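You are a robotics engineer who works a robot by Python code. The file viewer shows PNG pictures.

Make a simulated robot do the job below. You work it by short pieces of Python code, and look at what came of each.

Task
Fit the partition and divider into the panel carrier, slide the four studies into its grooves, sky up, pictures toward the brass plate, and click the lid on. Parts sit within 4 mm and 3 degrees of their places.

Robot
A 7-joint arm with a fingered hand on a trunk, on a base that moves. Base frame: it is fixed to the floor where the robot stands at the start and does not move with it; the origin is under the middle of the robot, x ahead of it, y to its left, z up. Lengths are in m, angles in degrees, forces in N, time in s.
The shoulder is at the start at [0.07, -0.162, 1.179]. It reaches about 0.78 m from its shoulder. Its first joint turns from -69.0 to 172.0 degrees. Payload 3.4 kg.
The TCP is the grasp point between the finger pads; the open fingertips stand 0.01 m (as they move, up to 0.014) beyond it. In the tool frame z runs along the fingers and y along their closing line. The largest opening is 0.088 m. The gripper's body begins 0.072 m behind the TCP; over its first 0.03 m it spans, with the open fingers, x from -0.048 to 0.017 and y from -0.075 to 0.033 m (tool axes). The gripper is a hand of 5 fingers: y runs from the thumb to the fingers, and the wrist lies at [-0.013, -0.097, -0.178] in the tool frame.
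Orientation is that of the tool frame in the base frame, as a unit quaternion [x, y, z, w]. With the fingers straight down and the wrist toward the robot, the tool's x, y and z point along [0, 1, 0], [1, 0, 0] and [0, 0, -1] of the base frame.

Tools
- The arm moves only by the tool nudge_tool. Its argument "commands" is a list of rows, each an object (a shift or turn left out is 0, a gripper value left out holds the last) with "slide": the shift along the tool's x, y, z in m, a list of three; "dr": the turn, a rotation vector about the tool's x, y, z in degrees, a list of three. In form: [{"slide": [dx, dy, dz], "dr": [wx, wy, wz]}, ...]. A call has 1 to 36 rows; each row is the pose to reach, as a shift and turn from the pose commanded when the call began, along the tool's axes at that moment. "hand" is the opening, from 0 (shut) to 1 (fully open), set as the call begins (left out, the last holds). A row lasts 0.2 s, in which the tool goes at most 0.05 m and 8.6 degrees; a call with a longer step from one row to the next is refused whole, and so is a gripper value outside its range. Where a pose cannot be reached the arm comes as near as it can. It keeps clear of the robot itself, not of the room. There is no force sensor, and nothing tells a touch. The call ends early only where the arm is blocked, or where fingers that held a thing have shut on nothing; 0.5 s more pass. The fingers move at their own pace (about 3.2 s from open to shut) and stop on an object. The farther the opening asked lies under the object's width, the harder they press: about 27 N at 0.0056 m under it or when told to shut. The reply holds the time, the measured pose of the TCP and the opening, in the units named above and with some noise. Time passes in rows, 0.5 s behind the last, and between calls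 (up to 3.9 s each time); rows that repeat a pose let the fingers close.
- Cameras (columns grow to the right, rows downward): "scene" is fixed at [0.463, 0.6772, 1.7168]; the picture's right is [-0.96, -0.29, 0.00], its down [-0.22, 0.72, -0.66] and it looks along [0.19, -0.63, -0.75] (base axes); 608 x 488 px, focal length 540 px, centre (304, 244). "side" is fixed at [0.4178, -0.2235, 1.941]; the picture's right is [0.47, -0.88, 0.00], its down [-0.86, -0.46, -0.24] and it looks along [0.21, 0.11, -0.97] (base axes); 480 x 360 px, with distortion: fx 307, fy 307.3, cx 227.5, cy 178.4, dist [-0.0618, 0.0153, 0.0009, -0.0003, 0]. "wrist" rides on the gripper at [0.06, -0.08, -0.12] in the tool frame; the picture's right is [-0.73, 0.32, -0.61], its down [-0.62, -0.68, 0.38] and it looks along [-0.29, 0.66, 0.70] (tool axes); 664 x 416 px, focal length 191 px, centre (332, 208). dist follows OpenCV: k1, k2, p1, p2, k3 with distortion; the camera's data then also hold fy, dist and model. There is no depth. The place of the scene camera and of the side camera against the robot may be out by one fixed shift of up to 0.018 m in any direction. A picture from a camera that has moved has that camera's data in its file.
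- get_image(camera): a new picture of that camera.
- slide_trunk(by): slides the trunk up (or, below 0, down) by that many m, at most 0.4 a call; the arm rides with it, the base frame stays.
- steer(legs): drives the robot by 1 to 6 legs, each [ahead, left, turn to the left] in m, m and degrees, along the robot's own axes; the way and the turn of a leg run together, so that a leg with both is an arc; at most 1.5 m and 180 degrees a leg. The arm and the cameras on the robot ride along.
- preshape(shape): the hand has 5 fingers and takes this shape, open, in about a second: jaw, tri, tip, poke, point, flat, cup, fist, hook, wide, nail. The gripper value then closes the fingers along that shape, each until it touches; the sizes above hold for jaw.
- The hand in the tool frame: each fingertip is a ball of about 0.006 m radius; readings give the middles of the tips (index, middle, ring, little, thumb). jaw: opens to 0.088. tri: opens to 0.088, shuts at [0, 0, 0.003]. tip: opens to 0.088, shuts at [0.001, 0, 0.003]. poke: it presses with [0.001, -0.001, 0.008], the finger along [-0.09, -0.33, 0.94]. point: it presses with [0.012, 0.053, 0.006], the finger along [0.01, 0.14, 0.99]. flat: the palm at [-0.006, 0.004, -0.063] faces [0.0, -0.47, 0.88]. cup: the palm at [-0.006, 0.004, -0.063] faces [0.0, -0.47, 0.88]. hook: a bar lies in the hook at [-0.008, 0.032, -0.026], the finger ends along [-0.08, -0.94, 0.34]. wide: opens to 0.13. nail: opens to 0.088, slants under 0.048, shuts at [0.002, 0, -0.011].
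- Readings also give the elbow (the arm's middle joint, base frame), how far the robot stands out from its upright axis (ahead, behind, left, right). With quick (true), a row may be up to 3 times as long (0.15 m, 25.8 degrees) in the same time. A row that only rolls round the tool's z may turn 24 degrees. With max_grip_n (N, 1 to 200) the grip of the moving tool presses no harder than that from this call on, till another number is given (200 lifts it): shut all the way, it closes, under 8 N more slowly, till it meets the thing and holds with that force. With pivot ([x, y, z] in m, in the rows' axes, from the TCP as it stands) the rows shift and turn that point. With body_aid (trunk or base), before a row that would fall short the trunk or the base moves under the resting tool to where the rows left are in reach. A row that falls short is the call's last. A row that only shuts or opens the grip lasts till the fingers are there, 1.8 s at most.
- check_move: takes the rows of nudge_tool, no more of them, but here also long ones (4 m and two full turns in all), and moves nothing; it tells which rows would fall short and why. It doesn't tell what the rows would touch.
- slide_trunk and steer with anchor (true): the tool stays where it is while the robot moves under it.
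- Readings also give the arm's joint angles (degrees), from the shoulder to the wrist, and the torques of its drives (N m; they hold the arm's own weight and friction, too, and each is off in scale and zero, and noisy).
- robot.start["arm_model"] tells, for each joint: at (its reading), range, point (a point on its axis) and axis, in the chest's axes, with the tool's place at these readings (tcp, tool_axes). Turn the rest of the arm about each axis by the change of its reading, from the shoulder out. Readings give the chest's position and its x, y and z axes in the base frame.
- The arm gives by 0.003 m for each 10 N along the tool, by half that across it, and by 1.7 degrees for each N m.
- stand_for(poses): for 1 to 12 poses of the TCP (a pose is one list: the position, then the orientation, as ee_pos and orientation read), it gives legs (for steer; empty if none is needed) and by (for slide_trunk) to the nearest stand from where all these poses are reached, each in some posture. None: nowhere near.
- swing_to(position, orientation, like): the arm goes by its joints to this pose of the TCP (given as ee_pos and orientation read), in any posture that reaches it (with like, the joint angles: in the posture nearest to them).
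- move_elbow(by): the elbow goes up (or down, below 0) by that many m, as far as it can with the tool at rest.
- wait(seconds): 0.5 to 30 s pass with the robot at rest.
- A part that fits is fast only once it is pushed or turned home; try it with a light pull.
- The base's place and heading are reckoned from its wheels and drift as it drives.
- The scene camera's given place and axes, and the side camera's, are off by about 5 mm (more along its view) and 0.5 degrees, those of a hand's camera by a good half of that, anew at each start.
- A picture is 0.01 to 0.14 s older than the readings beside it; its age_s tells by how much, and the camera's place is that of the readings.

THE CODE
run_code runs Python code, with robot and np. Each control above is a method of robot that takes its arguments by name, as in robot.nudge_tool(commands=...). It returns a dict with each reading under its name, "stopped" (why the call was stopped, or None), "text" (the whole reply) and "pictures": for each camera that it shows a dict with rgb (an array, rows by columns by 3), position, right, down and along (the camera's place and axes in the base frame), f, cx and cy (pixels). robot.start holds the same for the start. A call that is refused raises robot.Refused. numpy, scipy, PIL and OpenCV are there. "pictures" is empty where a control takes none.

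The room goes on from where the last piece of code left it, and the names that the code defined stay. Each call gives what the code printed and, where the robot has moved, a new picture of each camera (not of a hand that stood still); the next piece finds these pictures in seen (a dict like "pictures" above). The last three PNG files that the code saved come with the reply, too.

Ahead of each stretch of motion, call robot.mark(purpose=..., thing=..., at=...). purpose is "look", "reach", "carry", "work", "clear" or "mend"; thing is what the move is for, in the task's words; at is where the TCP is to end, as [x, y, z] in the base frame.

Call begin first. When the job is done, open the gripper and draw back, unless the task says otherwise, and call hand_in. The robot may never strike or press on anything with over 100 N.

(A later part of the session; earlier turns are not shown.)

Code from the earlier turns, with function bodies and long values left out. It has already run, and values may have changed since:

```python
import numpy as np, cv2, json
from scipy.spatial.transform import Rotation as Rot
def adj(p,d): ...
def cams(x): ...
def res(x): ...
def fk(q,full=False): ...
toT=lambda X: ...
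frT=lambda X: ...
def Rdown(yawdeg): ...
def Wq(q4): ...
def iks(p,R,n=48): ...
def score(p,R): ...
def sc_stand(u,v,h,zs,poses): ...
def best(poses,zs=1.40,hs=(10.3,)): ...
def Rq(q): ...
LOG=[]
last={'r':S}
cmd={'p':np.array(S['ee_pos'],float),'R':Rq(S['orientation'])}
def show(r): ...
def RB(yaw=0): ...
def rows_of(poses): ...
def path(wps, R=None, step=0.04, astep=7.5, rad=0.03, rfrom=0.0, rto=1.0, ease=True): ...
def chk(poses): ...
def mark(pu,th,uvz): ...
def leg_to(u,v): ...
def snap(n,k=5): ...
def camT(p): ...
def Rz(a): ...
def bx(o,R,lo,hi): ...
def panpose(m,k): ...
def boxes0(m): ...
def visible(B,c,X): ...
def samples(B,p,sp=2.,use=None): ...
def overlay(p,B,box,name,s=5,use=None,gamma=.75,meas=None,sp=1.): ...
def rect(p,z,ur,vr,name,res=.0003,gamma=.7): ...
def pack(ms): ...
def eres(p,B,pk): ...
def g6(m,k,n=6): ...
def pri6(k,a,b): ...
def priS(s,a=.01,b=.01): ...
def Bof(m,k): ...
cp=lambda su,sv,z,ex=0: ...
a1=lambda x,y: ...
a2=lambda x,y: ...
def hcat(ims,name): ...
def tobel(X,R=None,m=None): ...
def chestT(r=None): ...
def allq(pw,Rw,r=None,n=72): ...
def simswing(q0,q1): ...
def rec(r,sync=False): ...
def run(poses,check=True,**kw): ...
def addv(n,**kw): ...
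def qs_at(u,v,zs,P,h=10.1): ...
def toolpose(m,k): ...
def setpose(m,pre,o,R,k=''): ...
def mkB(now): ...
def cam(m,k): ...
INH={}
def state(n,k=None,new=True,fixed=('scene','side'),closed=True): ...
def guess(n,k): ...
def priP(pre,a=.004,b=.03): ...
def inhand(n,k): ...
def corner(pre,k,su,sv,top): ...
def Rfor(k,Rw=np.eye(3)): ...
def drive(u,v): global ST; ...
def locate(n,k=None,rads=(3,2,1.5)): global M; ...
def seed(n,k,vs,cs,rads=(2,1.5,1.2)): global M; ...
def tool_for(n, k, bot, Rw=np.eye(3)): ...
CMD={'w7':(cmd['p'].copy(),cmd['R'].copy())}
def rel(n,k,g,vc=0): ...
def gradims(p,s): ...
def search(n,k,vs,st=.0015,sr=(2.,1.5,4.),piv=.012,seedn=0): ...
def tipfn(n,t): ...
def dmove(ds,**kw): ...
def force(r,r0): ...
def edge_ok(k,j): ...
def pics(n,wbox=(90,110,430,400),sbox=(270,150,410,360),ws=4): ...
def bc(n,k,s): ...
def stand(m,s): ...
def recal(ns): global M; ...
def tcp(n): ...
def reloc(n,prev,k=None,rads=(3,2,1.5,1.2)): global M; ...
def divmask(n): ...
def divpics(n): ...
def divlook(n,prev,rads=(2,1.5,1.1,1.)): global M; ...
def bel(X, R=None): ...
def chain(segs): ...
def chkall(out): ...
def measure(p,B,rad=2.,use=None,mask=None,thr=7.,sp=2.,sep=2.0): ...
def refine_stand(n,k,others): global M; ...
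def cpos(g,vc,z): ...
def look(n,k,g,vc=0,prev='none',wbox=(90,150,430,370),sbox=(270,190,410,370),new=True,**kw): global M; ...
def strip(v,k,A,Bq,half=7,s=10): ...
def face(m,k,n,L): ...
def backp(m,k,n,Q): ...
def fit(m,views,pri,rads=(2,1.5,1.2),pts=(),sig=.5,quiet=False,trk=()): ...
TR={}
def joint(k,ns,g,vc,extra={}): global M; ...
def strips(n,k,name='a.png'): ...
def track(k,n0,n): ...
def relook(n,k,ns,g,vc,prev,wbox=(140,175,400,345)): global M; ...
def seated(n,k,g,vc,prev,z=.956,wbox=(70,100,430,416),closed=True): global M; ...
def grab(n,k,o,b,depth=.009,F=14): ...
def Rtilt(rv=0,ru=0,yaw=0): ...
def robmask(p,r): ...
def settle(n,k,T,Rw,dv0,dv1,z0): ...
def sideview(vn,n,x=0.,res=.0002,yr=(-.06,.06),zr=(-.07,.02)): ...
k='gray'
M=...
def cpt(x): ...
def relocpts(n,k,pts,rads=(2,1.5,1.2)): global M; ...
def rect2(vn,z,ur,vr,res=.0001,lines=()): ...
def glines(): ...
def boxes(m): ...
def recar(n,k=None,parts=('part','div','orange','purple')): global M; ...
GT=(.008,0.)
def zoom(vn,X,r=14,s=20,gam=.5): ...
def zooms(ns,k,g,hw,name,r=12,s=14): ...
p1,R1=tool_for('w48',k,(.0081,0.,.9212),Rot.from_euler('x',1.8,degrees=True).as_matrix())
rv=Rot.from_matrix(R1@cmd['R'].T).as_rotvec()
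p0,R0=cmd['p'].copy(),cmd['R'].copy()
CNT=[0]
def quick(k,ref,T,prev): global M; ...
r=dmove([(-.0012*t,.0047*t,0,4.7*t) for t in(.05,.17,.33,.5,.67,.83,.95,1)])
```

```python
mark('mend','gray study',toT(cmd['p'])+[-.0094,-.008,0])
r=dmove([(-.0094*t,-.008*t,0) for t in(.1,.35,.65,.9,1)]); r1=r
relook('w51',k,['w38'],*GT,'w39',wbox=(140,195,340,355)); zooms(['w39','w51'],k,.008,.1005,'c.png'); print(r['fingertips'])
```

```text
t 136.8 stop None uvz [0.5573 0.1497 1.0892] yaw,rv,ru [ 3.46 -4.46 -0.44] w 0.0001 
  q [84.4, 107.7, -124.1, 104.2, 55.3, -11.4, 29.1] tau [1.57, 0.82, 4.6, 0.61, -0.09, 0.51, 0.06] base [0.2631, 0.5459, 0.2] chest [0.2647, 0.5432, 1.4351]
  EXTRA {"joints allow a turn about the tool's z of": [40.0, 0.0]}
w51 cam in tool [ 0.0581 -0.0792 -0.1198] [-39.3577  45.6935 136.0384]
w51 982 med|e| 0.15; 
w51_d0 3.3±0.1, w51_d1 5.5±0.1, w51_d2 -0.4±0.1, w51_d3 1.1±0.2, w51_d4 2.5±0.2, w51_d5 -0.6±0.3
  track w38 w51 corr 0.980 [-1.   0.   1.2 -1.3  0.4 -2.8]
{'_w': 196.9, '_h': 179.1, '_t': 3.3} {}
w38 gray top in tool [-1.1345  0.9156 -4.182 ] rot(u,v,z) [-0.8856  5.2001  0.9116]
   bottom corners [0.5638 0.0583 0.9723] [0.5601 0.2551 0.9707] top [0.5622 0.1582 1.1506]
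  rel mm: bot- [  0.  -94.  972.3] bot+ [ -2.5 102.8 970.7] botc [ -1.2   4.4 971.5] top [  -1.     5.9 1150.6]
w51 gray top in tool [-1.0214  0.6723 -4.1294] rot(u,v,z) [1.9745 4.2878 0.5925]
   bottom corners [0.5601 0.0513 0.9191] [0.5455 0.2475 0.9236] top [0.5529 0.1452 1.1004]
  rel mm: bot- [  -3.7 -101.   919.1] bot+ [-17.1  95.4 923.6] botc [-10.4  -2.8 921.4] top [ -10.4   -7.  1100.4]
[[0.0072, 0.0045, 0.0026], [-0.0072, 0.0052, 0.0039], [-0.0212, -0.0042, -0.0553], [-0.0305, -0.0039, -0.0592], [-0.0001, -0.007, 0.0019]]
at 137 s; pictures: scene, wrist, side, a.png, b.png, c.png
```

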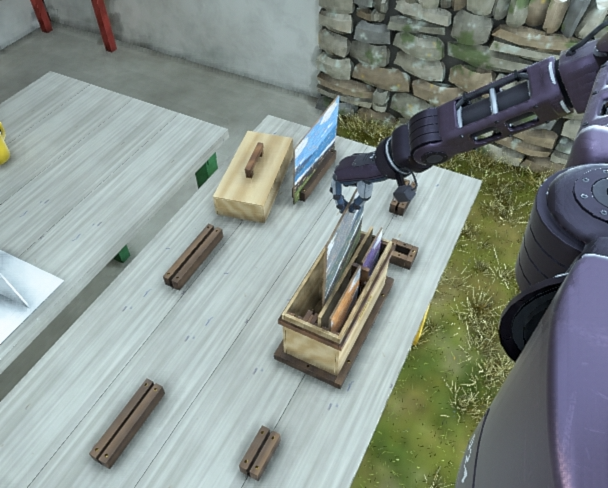

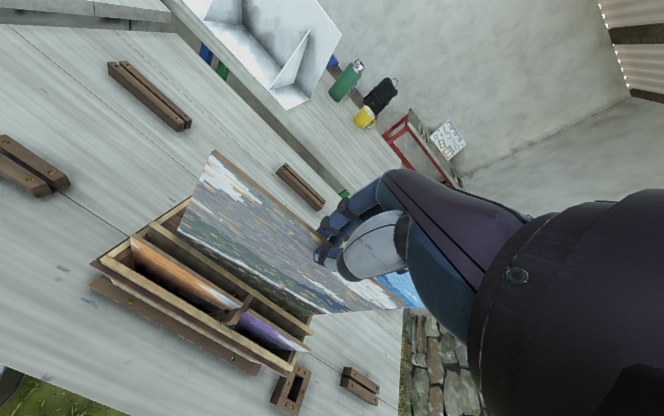

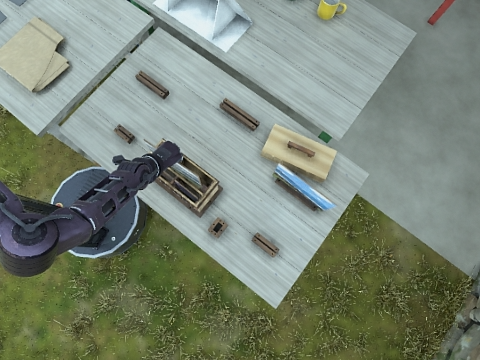

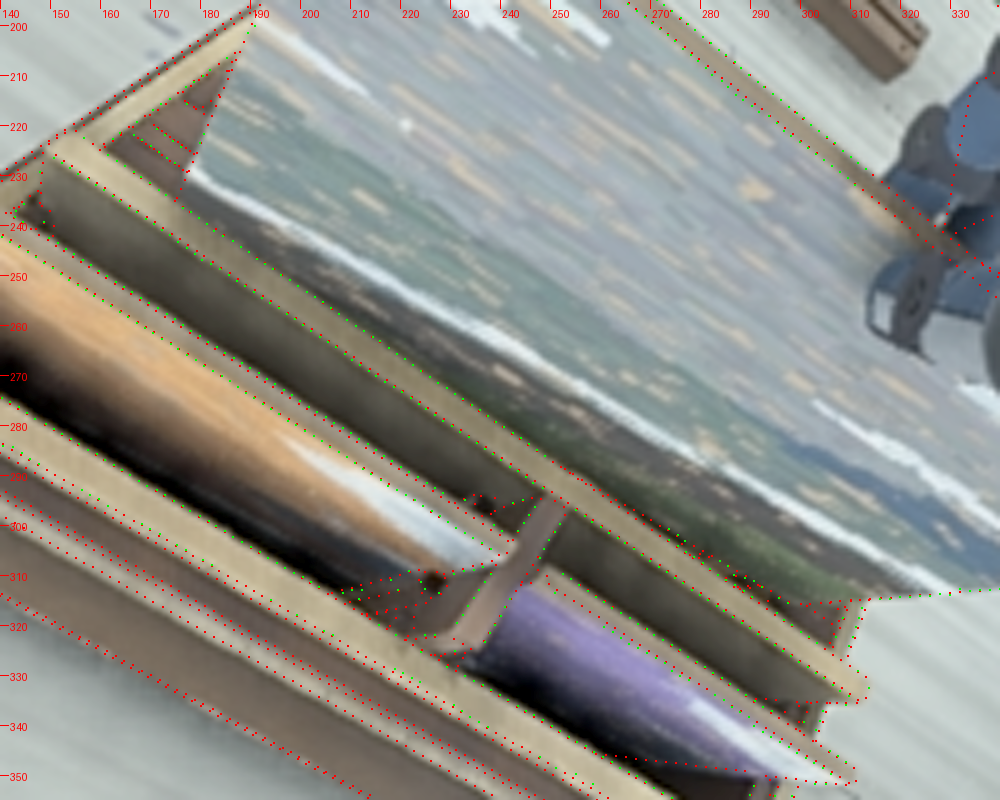

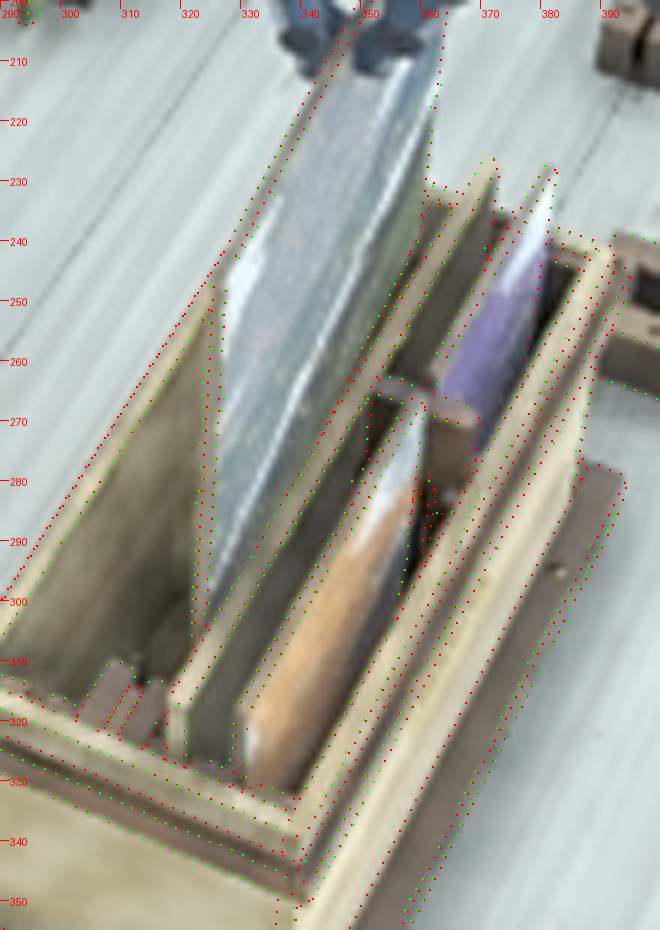

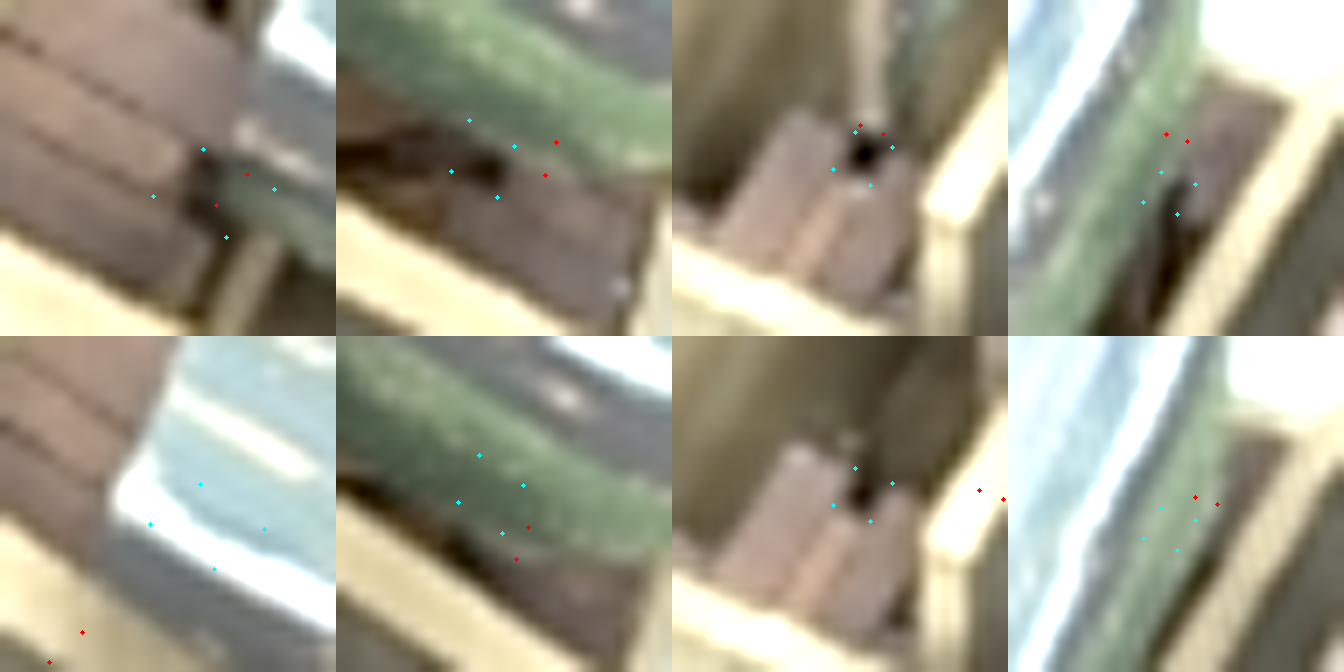

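```python
mark('mend','gray study',toT(cmd['p'])+[.0024,.0033,-.002])
r=dmove([(.0024*t,.0033*t,-.002*t) for t in(.3,.7,1)]); r1=r
relook('w52',k,['w38'],*GT,'w51',wbox=(140,195,340,355)); zooms(['w39','w52'],k,.008,.1005,'c.png'); print(r['fingertips'])
```

```text
t 137.7 stop None uvz [0.5594 0.1511 1.087 ] yaw,rv,ru [ 3.46 -4.46 -0.44] w 0.0001 
  q [86.9, 107.4, -126.1, 104.4, 53.2, -12.1, 30.8] tau [1.76, 1.12, 4.36, 0.44, -0.14, 0.47, 0.05] base [0.2631, 0.5459, 0.2] chest [0.2647, 0.5433, 1.4351]
  EXTRA {"joints allow a turn about the tool's z of": [110.0, 0.0]}
w52 cam in tool [ 0.0607 -0.0789 -0.1187] [-39.2142  45.658  135.9634]
w52 986 med|e| 0.15; 
w52_d0 3.0±0.1, w52_d1 4.9±0.1, w52_d2 0.7±0.1, w52_d3 1.2±0.2, w52_d4 0.8±0.2, w52_d5 -2.6±0.3
  track w38 w52 corr 0.981 [-0.9  0.3  0.6 -0.6  0.1 -3.1]
{'_w': 196.7, '_h': 179.0, '_t': 3.3} {}
w38 gray top in tool [-1.1245  0.8454 -4.3143] rot(u,v,z) [-0.8654  5.1989  0.932 ]
   bottom corners [0.5638 0.0584 0.9725] [0.56   0.2551 0.971 ] top [0.5622 0.1582 1.1507]
  rel mm: bot- [ -0.  -93.9 972.5] bot+ [ -2.6 102.8 971. ] botc [ -1.3   4.5 971.7] top [  -1.     5.9 1150.7]
w52 gray top in tool [-0.6196  0.5839 -4.1052] rot(u,v,z) [ 1.6424  4.7283 -1.0387]
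   bottom corners [0.5581 0.0543 0.9174] [0.5491 0.2507 0.9211] top [0.5548 0.1491 1.0982]
  rel mm: bot- [ -5.7 -98.  917.4] bot+ [-13.5  98.5 921.1] botc [ -9.6   0.3 919.2] top [  -8.5   -3.1 1098.2]
[[0.0072, 0.0045, 0.0026], [-0.0072, 0.0046, 0.0027], [-0.0212, -0.0042, -0.0553], [-0.0305, -0.0039, -0.0592], [-0.0001, -0.007, 0.0019]]
at 138 s; pictures: scene, wrist, side, a.png, b.png, c.png
```

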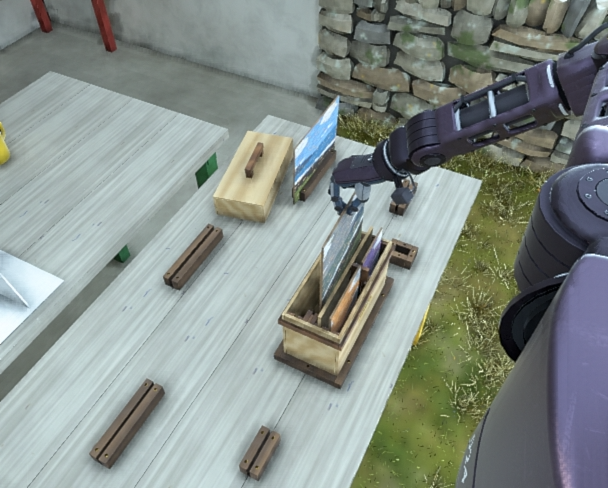

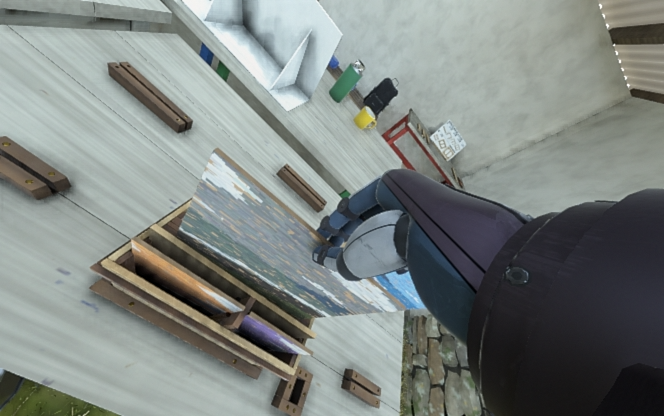

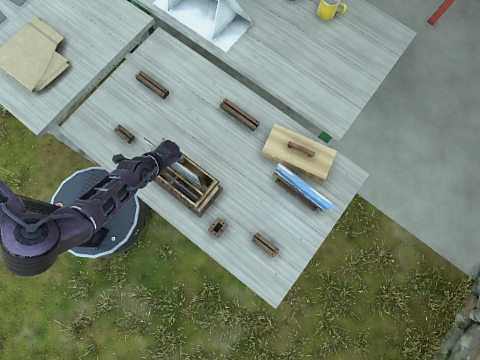

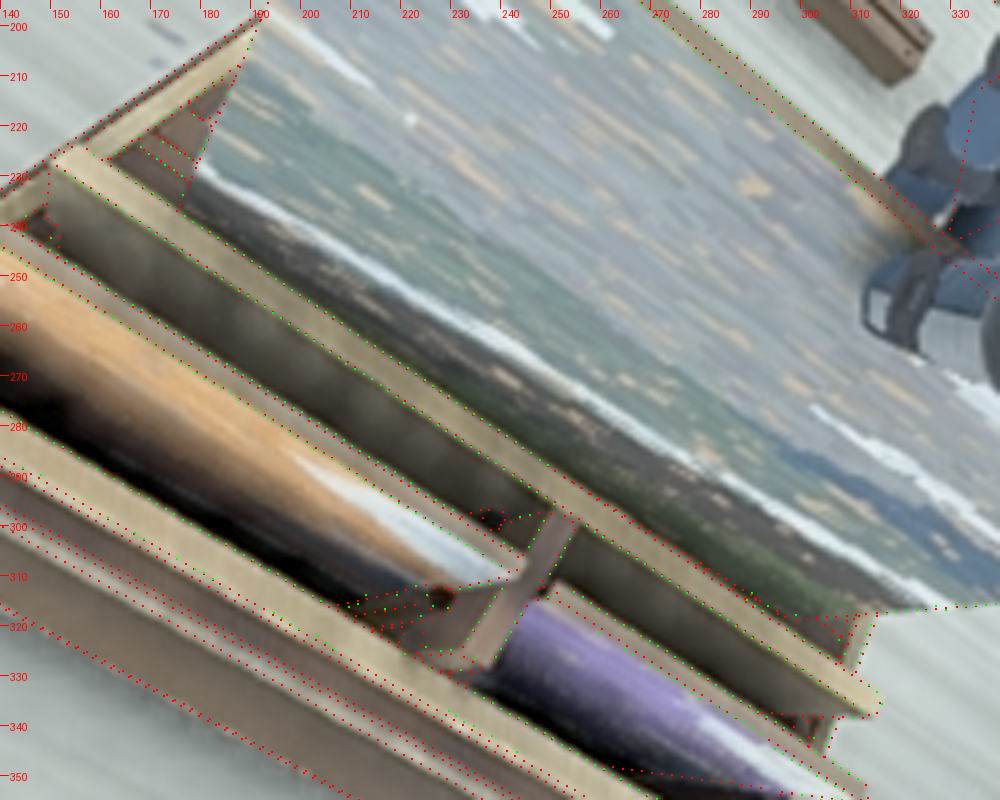

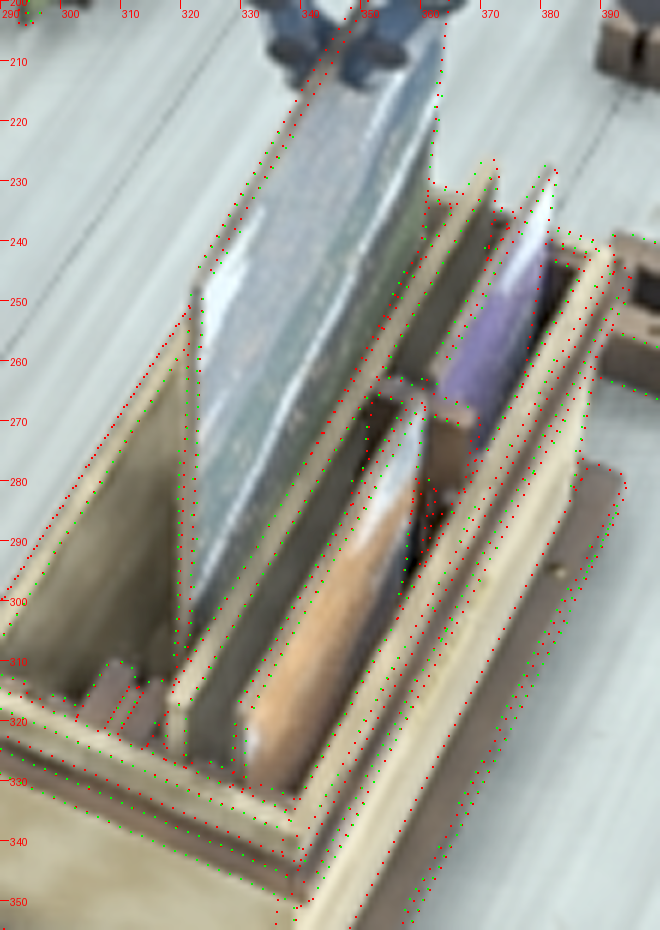

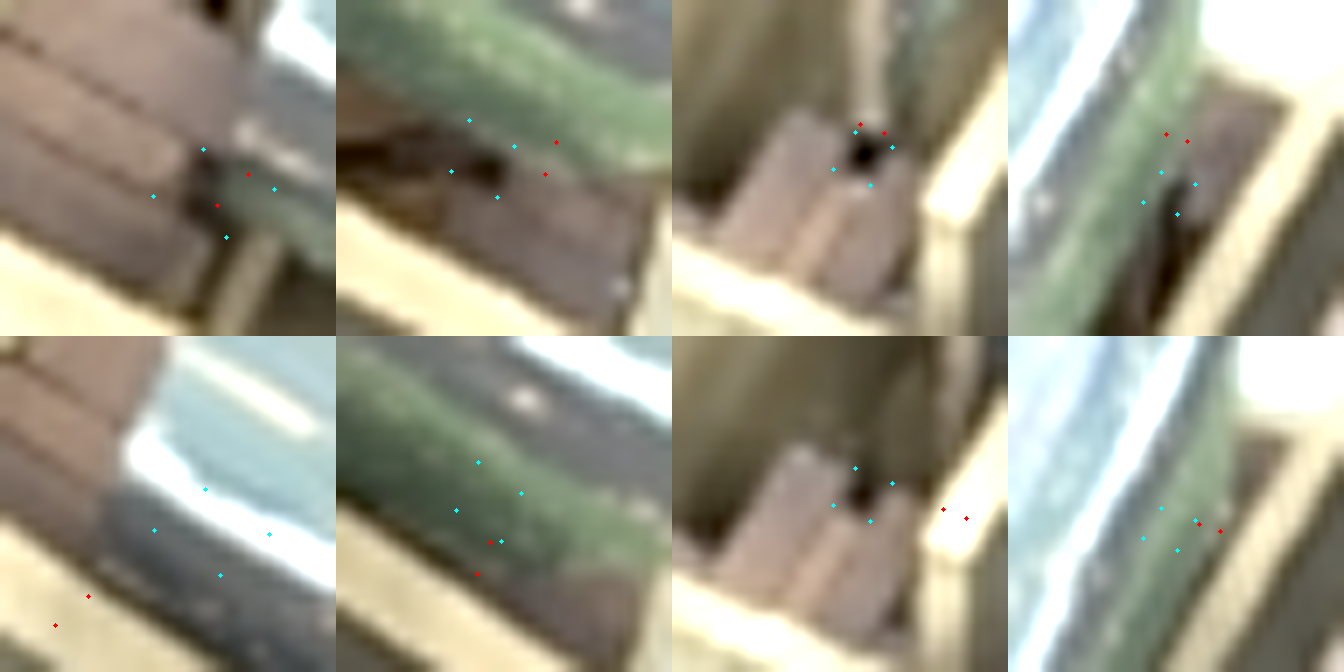

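```python
mark('mend','gray study',toT(cmd['p'])+[.0094,.0005,0])
r=dmove([(.0094*t,.0005*t,0) for t in(.1,.3,.55,.8,.95,1)]); r1=r
quick(k,'w38',GT,'w52')
last['r']=robot.wait(seconds=.7); quick(k,'w38',GT,'w52')
```

```text
t 139.1 stop None uvz [0.5703 0.1528 1.086 ] yaw,rv,ru [ 3.46 -4.46 -0.44] w 0.0001 
  q [87.1, 105.8, -126.1, 103.3, 53.5, -12.4, 31.5] tau [1.95, 0.45, 4.22, 0.06, -0.11, 0.47, 0.08] base [0.2631, 0.5459, 0.2] chest [0.2649, 0.5432, 1.4351]
  EXTRA {"joints allow a turn about the tool's z of": [150.0, 0.0]}
q4 139.1 [ 1.   5.3 -1.9] [7.6 5.2 3.9] [-5.1  4.3  3.5] [ 0.7 -6.6  2.7]
  rel mm: bot- [  0.1 -98.7 918.2] bot+ [ -4.8  98.  919.6] botc [ -2.3  -0.3 918.9] top [   0.8   -1.6 1097.9]
q5 139.8 [ 0.9  4.7 -1.9] [7.6 5.2 3.9] [-5.1  4.3  3.5] [ 0.7 -6.6  2.7]
  rel mm: bot- [  2.2 -98.8 918.3] bot+ [ -2.6  97.9 919.5] botc [ -0.2  -0.4 918.9] top [   0.8   -1.5 1097.9]
at 140 s; pictures: scene, wrist, side
```

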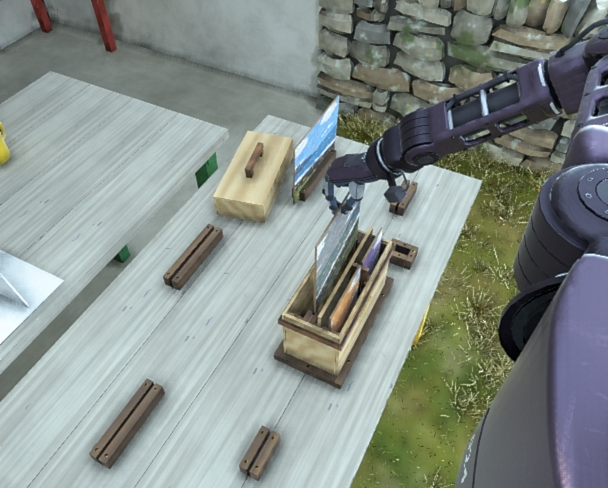

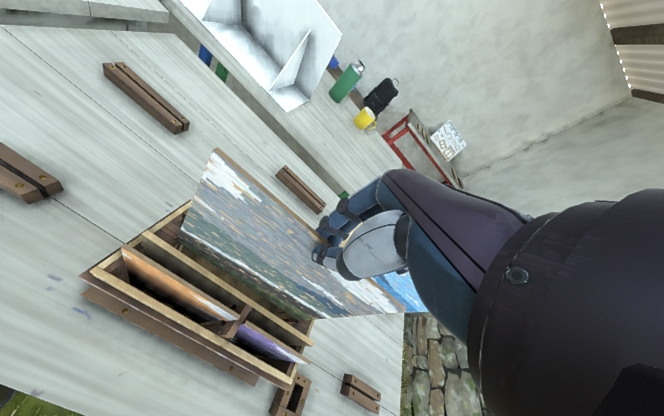

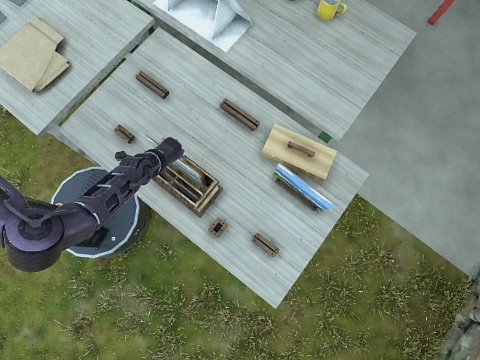

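```python
for r_ in LOG[:75]:
    if 'fingertips' in r_:
        ft=np.array(r_['fingertips'])*1e3; print(r_['t'],r_['width'],r_.get('shape'),ft[0],ft[1],ft[4],[ (a,r_[a]) for a in r_ if 'grip' in a], [l for l in r_['text'].split('\n') if 'grip' in l or 'squeez' in l])
```

```text
3.0 0.0877 jaw [ 4.8 49.8  1.7] [-8.4 49.9  3. ] [ -0.4 -50.1   1.5] [] []
3.9 0.0862 tri [ 6.3 49.2  2.2] [-6.6 50.   3.3] [ -0.4 -50.1   1.5] [] []
7.1 0.0862 tri [ 6.3 49.2  2.2] [-6.6 50.   3.3] [ -0.4 -50.1   1.5] [] []
10.1 0.0384 tri [ 7.9 25.6  4.7] [-7.4 26.5  3.2] [ -0.2 -25.6   1.7] [] []
11.9 0.0285 tri [ 6.9 21.3  2.8] [-6.7 21.   2.8] [ -0.2 -21.9   2.9] [] []
12.4 0.0285 tri [ 6.9 21.3  2.8] [-6.7 21.   2.8] [ -0.2 -21.9   2.9] [] []
16.3 0.0289 tri [ 6.9 21.3  2.8] [-6.7 21.   2.8] [ -0.2 -21.9   2.9] [] []
18.4 0.0289 tri [ 6.9 21.3  2.8] [-6.7 21.   2.8] [ -0.2 -21.9   2.9] [] []
20.4 0.0003 tri [6.9 6.5 4.7] [-7.7  6.4  3.4] [-0.5 -4.7  3.1] [] []
21.5 0.0003 tri [8.5 6.6 4.2] [-7.7  6.4  3.4] [-0.5 -4.7  3.1] [] []
24.0 0.0003 tri [8.6 6.1 3.7] [-8.2  7.3  3.6] [-1.  -6.   3.4] [] []
26.4 0.0003 tri [7.4 6.6 4.3] [-8.5  6.8  4. ] [-1.4 -4.7  3.1] [] []
27.8 0.0003 tri [7.2 5.4 4. ] [-4.6  8.2  4.5] [-1.4 -4.7  3.1] [] []
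28.9 0.0003 tri [7.6 6.  3.6] [-8.   8.5  4.8] [-1.1 -6.   3. ] [] []
31.9 0.0003 tri [6.6 5.7 3.3] [-8.   8.5  4.8] [-1.1 -6.   3. ] [] []
33.1 0.0003 tri [6.6 5.7 3.3] [-8.   8.5  4.8] [-1.1 -6.   3. ] [] []
33.9 0.0003 tri [8.4 6.  3. ] [-8.4  7.1  3.8] [ 0.4 -5.1  2.6] [] []
34.7 0.0003 tri [6.7 5.1 2.7] [-9.1  7.9  3.4] [-0.1 -6.4  3. ] [] []
35.7 0.0003 tri [6.7 5.1 2.7] [-9.1  7.9  3.4] [-0.1 -6.4  3. ] [] []
37.8 0.0003 tri [8.1 4.9 3.3] [-3.3  7.   4.2] [-0.5 -6.   2.7] [] []
38.7 0.0003 tri [8.1 4.9 3.3] [-3.3  7.   4.2] [-0.5 -6.   2.7] [] []
39.7 0.0003 tri [6.9 4.9 2.9] [-8.1  7.5  3.8] [-0.5 -6.   2.7] [] []
42.7 0.0259 tri [ 7.3 19.7  3.1] [-8.6 18.9  2.5] [ -0.5 -19.2   3.3] [] []
46.1 0.0258 tri [ 7.3 19.7  3.1] [-8.6 18.9  2.5] [ -0.5 -19.2   3.3] [] []
47.4 0.0258 tri [ 7.3 19.7  3.1] [-8.6 18.9  2.5] [ -0.5 -19.2   3.3] [] []
49.2 0.0017 tri [7.8 5.8 4.2] [-7.4  7.   2.3] [-0.1 -8.1  2.4] [] []
52.9 0.0022 tri [6.4 6.6 4.1] [-9.   6.8  3.1] [-0.7 -8.2  1.8] [] []
54.0 0.002 tri [6.4 6.6 4.1] [-9.   6.8  3.1] [-0.7 -8.2  1.8] [] []
55.2 0.002 tri [6.4 6.6 4.1] [-9.   6.8  3.1] [-0.7 -8.2  1.8] [] []
57.6 0.0018 tri [6.4 6.6 4.1] [-9.   6.8  3.1] [-0.7 -8.2  1.8] [] []
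59.0 0.026 tri [ 6.9 18.7  2.9] [-8.6 18.4  2.8] [  0.3 -19.3   1.6] [] []
63.7 0.0261 tri [ 8.7 18.5  3.2] [-8.6 18.4  2.8] [  0.3 -19.3   1.6] [] []
64.8 0.0261 tri [ 8.7 18.5  3.2] [-8.6 18.4  2.8] [  0.3 -19.3   1.6] [] []
66.8 0.0014 tri [7.  3.2 3.5] [-7.7  3.9  2.1] [ 0.3 -6.9  2.1] [] []
72.8 0.0001 tri [7.  2.9 4. ] [-7.9  4.   3.6] [-0.6 -7.4  1.5] [] []
74.6 0.0001 tri [7.  2.9 4. ] [-7.9  4.   3.6] [-0.1 -7.7  1.9] [] []
76.0 0.0001 tri [7.  2.9 4. ] [-7.9  4.   3.6] [-0.1 -7.7  1.9] [] []
76.7 0.0001 tri [7.  2.9 4. ] [-7.9  4.   3.6] [-0.1 -7.7  1.9] [] []
77.8 0.0001 tri [7.  2.9 4. ] [-6.9  4.   2.6] [-0.1 -7.7  1.9] [] []
80.3 0.0001 tri [7.  2.9 4. ] [-6.9  4.   2.6] [-0.1 -7.7  1.9] [] []
80.7 0.0001 tri [7.  2.9 4. ] [-6.9  4.   2.6] [-0.1 -7.7  1.9] [] []
82.1 0.012 tri [ 6.9 11.3  3.4] [-7.8 11.2  1.7] [  0.4 -12.9   2.8] [] []
84.2 0.0103 tri [ 7.9 11.1  4.1] [-7.3 12.5  3.7] [ -0.3 -12.4   2.7] [] []
86.3 0.0103 tri [ 7.9 11.1  4.1] [-7.3 12.5  3.7] [ -0.3 -12.4   2.7] [] []
87.6 0.023 tri [ 7.7 17.6  3.8] [-7.1 19.2  4.7] [  0.4 -18.9   2.8] [] []
89.0 0.0 tri [7.4 5.2 4.4] [-6.7  5.1  2.8] [ 0.3 -6.8  1.8] [] []
93.5 0.0 tri [7.  4.  5.1] [-7.3  5.5  4.4] [-0.4 -6.4  1.7] [] []
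96.0 0.0 tri [7.  4.  5.1] [-7.3  5.5  4.4] [-0.5 -7.2  1.7] [] []
97.2 0.0 tri [7.  4.  5.1] [-7.3  5.5  4.4] [-0.5 -7.2  1.7] [] []
99.7 0.0 tri [8.7 3.3 2.8] [-7.3  5.5  4.4] [-0.5 -7.2  1.7] [] []
101.1 0.0119 tri [ 7.  12.9  2. ] [-8.2 10.4  1.5] [ -0.1 -13.    2.4] [] []
104.7 0.0113 tri [ 7.  12.9  2. ] [-8.  11.8  3.5] [  0.1 -12.8   3. ] [] []
106.6 0.0113 tri [ 7.  12.9  2. ] [-8.  11.8  3.5] [  0.1 -12.8   3. ] [] []
108.0 0.0231 tri [ 6.8 17.4  3.7] [-7.4 17.8  3.8] [  0.  -18.6   3.2] [] []
110.0 0.0001 tri [7.3 4.8 2.7] [-8.2  4.9  2.8] [ 0.  -6.7  1.8] [] []
115.8 0.0001 tri [7.8 3.8 3.8] [-8.2  4.9  2.8] [-0.3 -6.9  2.4] [] []
117.4 0.0001 tri [7.4 3.5 3.4] [-8.2  4.9  2.8] [-0.3 -6.9  2.4] [] []
118.6 0.0001 tri [5.3 4.7 3. ] [-7.7  4.5  3.7] [-1.9 -7.6  2.6] [] []
119.5 0.0001 tri [5.3 4.7 3. ] [-5.6  5.   2.8] [-1.3 -6.5  2.2] [] []
120.9 0.0001 tri [8.2 5.  3.1] [-10.6   4.7   3.5] [-0.6 -5.6  2. ] [] []
122.4 0.0001 tri [6.9 3.5 2.8] [-10.6   4.7   3.5] [-2.6 -7.3  2.1] [] []
123.7 0.0001 tri [6.9 3.5 2.8] [-5.2  4.8  4.6] [ 0.1 -7.3  2.1] [] []
124.6 0.0001 tri [9.4 4.8 3.7] [-10.1   4.2   3.3] [ 1.3 -5.7  2.1] [] []
125.4 0.0002 tri [6.6 5.1 3. ] [-9.5  4.3  2.9] [ 0.3 -6.9  1.4] [] []
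127.0 0.0001 tri [6.3 5.5 2.8] [-7.5  4.7  4.2] [-0.8 -6.9  2.5] [] []
128.9 0.0001 tri [6.6 3.7 3.7] [-6.   5.5  3.6] [-0.8 -6.9  2.5] [] []
130.6 0.0001 tri [7.8 5.5 2.9] [-7.   4.3  2.9] [-0.1 -7.   1.9] [] []
132.1 0.0001 tri [6.5 4.9 3.8] [-8.1  3.1  3.4] [-0.1 -7.   1.9] [] []
135.4 0.0001 tri [7.7 5.1 3.4] [-7.2  5.2  3.9] [-0.1 -7.   1.9] [] []
136.8 0.0001 tri [7.2 4.5 2.6] [-7.2  5.2  3.9] [-0.1 -7.   1.9] [] []
137.7 0.0001 tri [7.2 4.5 2.6] [-7.2  4.6  2.7] [-0.1 -7.   1.9] [] []
139.1 0.0001 tri [7.6 5.2 3.9] [-5.1  4.3  3.5] [ 0.7 -6.6  2.7] [] []
at 140 s; pictures: none, as the robot has not moved
```

```python
mark('mend','gray study',toT(cmd['p'])+[0,-.003,0])
r=dmove([(0,-.003*t,0,-.9*t,0,1.1*t) for t in(.15,.4,.65,.87,1,1)]); r1=r
relook('w53',k,['w38'],*GT,'w52',wbox=(140,195,340,355)); zooms(['w39','w53'],k,.008,.1005,'c.png'); print(r['fingertips'])
```

```text
t 141.2 stop None uvz [0.5692 0.1499 1.0862] yaw,rv,ru [ 2.52 -4.39  0.17] w 0.0001 
  q [85.1, 105.6, -124.7, 102.4, 55.9, -11.3, 30.6] tau [2.11, 1.24, 4.36, 0.57, -0.12, 0.53, 0.06] base [0.2631, 0.5459, 0.2] chest [0.2646, 0.5432, 1.4351]
  EXTRA {"joints allow a turn about the tool's z of": [160.0, 0.0]}
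w53 cam in tool [ 0.0588 -0.0806 -0.1214] [-39.1127  45.842  136.0935]
w53 1076 med|e| 0.20; 
w53_d0 3.8±0.1, w53_d1 4.2±0.1, w53_d2 -1.0±0.1, w53_d3 -0.8±0.2, w53_d4 0.0±0.2, w53_d5 1.8±0.3
  track w38 w53 corr 0.988 [-0.5 -0.1  0.6  0.   0.3 -0.1]
{'_w': 197.1, '_h': 178.8, '_t': 3.3} {}
w38 gray top in tool [-1.1936  1.0653 -3.9391] rot(u,v,z) [-0.8626  5.2898  0.9269]
   bottom corners [0.5638 0.0582 0.9724] [0.56   0.2552 0.9708] top [0.5624 0.1581 1.1504]
  rel mm: bot- [ -0.1 -94.1 972.4] bot+ [ -2.6 103.  970.8] botc [ -1.3   4.4 971.6] top [  -0.8    5.9 1150.4]
w53 gray top in tool [ 0.1876  0.6159 -3.7297] rot(u,v,z) [ 0.8524  5.1436 -1.9204]
   bottom corners [0.5637 0.0514 0.9176] [0.5604 0.2484 0.9212] top [0.5641 0.1466 1.0981]
  rel mm: bot- [  -0.2 -100.9  917.6] bot+ [ -2.3  96.1 921.2] botc [ -1.2  -2.4 919.4] top [   0.8   -5.7 1098.1]
[[0.0076, 0.0052, 0.0039], [-0.0051, 0.0043, 0.0035], [-0.0212, -0.0042, -0.0553], [-0.0305, -0.0039, -0.0592], [0.0007, -0.0066, 0.0027]]
at 141 s; pictures: scene, wrist, side, a.png, b.png, c.png
```

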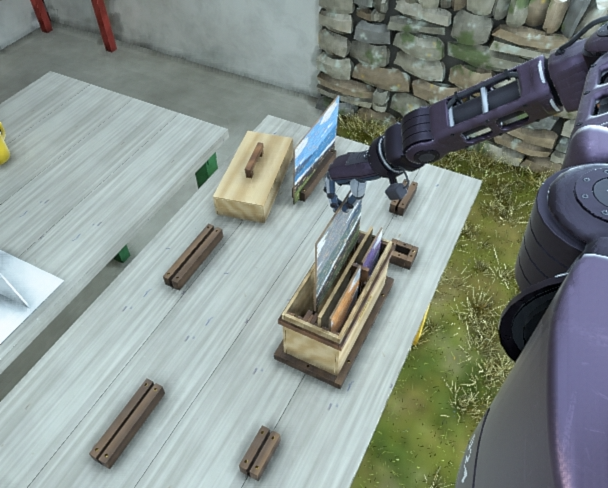

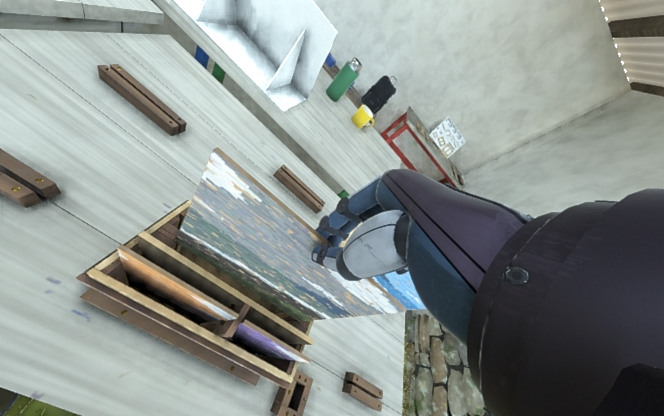

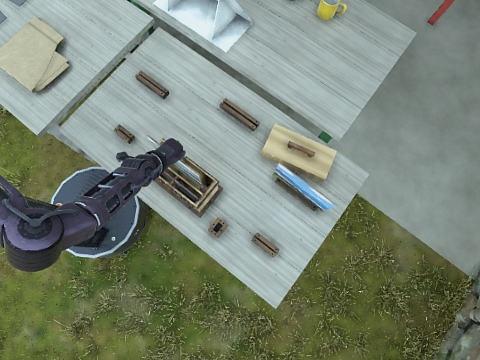

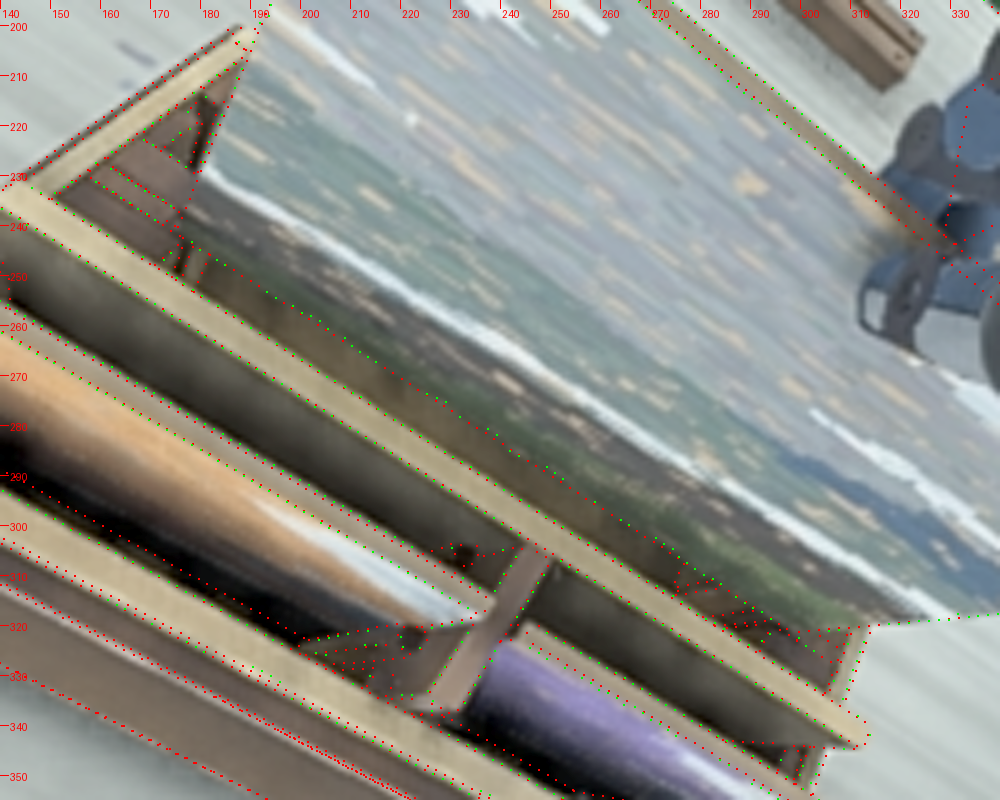

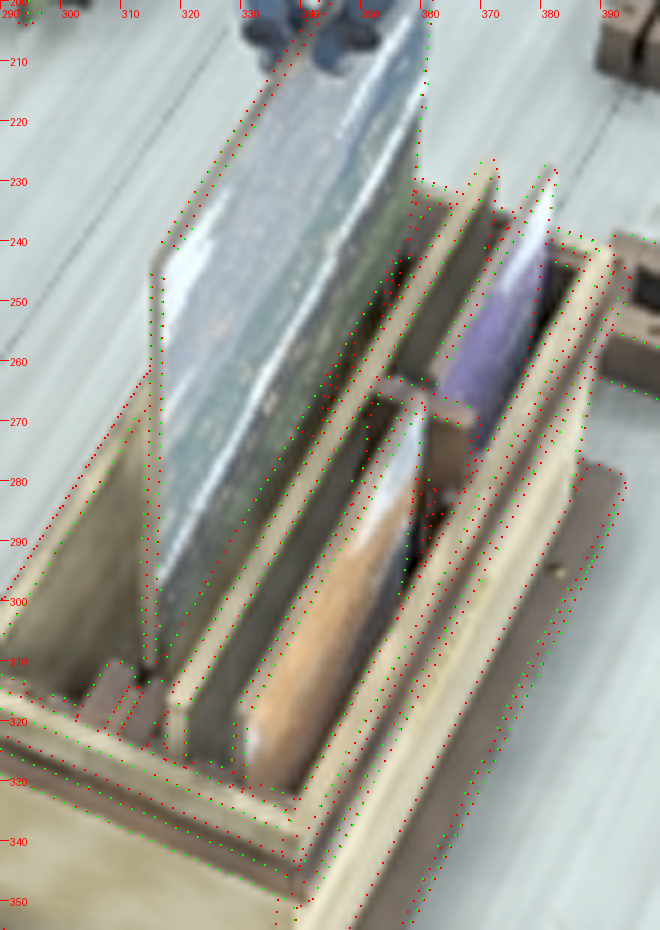

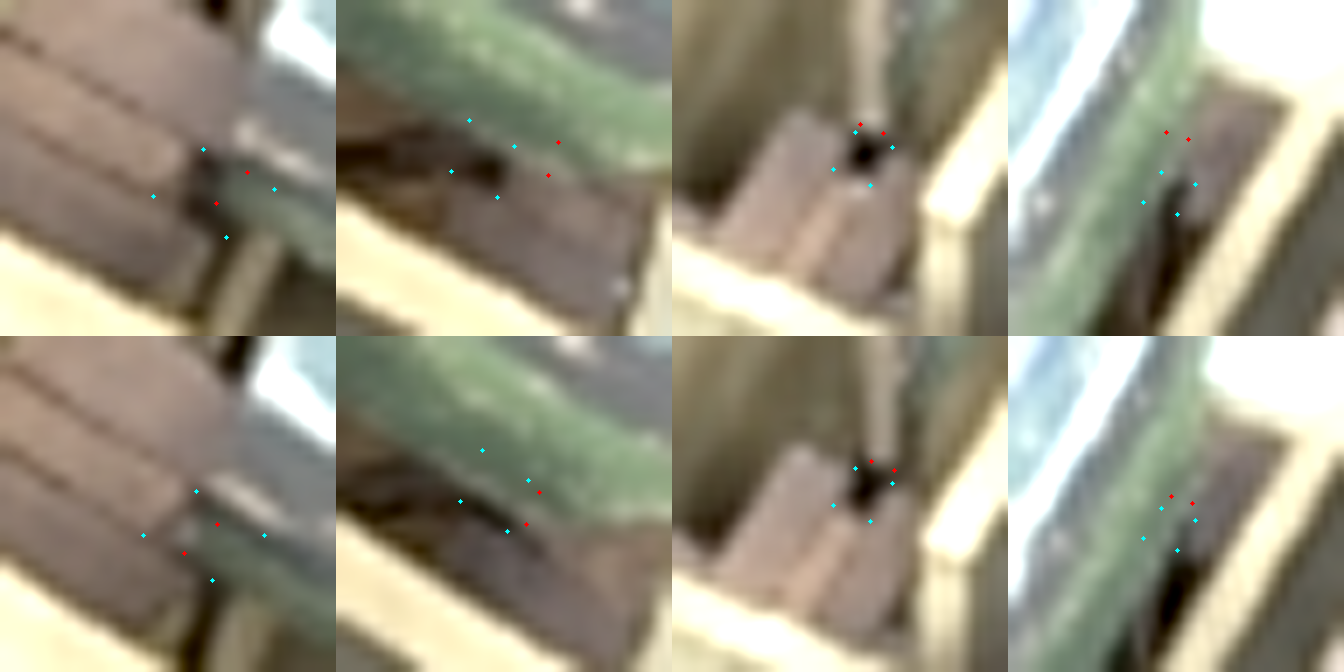

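```python
mark('work','gray study',toT(cmd['p'])+[.001,.0022,-.0015])
r=dmove([(.001*t,.0022*t,-.0015*t,-.6*t) for t in(.2,.5,.8,1,1)]); r1=r
relook('w54',k,['w38'],*GT,'w52',wbox=(140,195,340,355)); zooms(['w53','w54'],k,.008,.1005,'c.png'); print(r['fingertips'])
```

```text
t 142.3 stop None uvz [0.569  0.1537 1.085 ] yaw,rv,ru [ 2.19 -4.38  0.15] w 0.0001 
  q [88.3, 105.8, -127.2, 102.8, 53.1, -12.4, 33.2] tau [1.0, 0.26, 4.89, 0.31, -0.06, 0.62, 0.01] base [0.2631, 0.5459, 0.2] chest [0.2647, 0.5433, 1.4351]
  EXTRA {"joints allow a turn about the tool's z of": [150.0, 0.0]}
w54 cam in tool [ 0.0568 -0.0774 -0.119 ] [-39.2435  45.8259 136.2737]
w54 1094 med|e| 0.20; 
w54_d0 1.9±0.1, w54_d1 5.5±0.1, w54_d2 0.8±0.1, w54_d3 0.1±0.2, w54_d4 2.2±0.2, w54_d5 -0.7±0.3
  track w38 w54 corr 0.987 [-0.5 -0.1  0.6 -0.  -1.1 -0.3]
{'_w': 197.2, '_h': 178.7, '_t': 3.3} {}
w38 gray top in tool [-1.3191  1.0923 -3.929 ] rot(u,v,z) [-0.8368  5.3022  0.9566]
   bottom corners [0.5638 0.0581 0.9724] [0.5599 0.2553 0.9709] top [0.5624 0.158  1.1504]
  rel mm: bot- [ -0.  -94.2 972.4] bot+ [ -2.7 103.  970.9] botc [ -1.3   4.4 971.7] top [  -0.8    5.7 1150.4]
w54 gray top in tool [ 0.0274  0.5761 -3.7066] rot(u,v,z) [ 0.794   4.7684 -2.0028]
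   bottom corners [0.564  0.054  0.9157] [0.5633 0.2512 0.9195] top [0.5648 0.1492 1.0963]
  rel mm: bot- [  0.1 -98.3 915.7] bot+ [  0.7  98.9 919.5] botc [  0.4   0.3 917.6] top [   1.6   -3.1 1096.3]
[[0.0076, 0.0052, 0.0039], [-0.0051, 0.0043, 0.0035], [-0.0212, -0.0042, -0.0553], [-0.0305, -0.0039, -0.0592], [0.0007, -0.0066, 0.0027]]
at 142 s; pictures: scene, wrist, side, a.png, b.png, c.png
```

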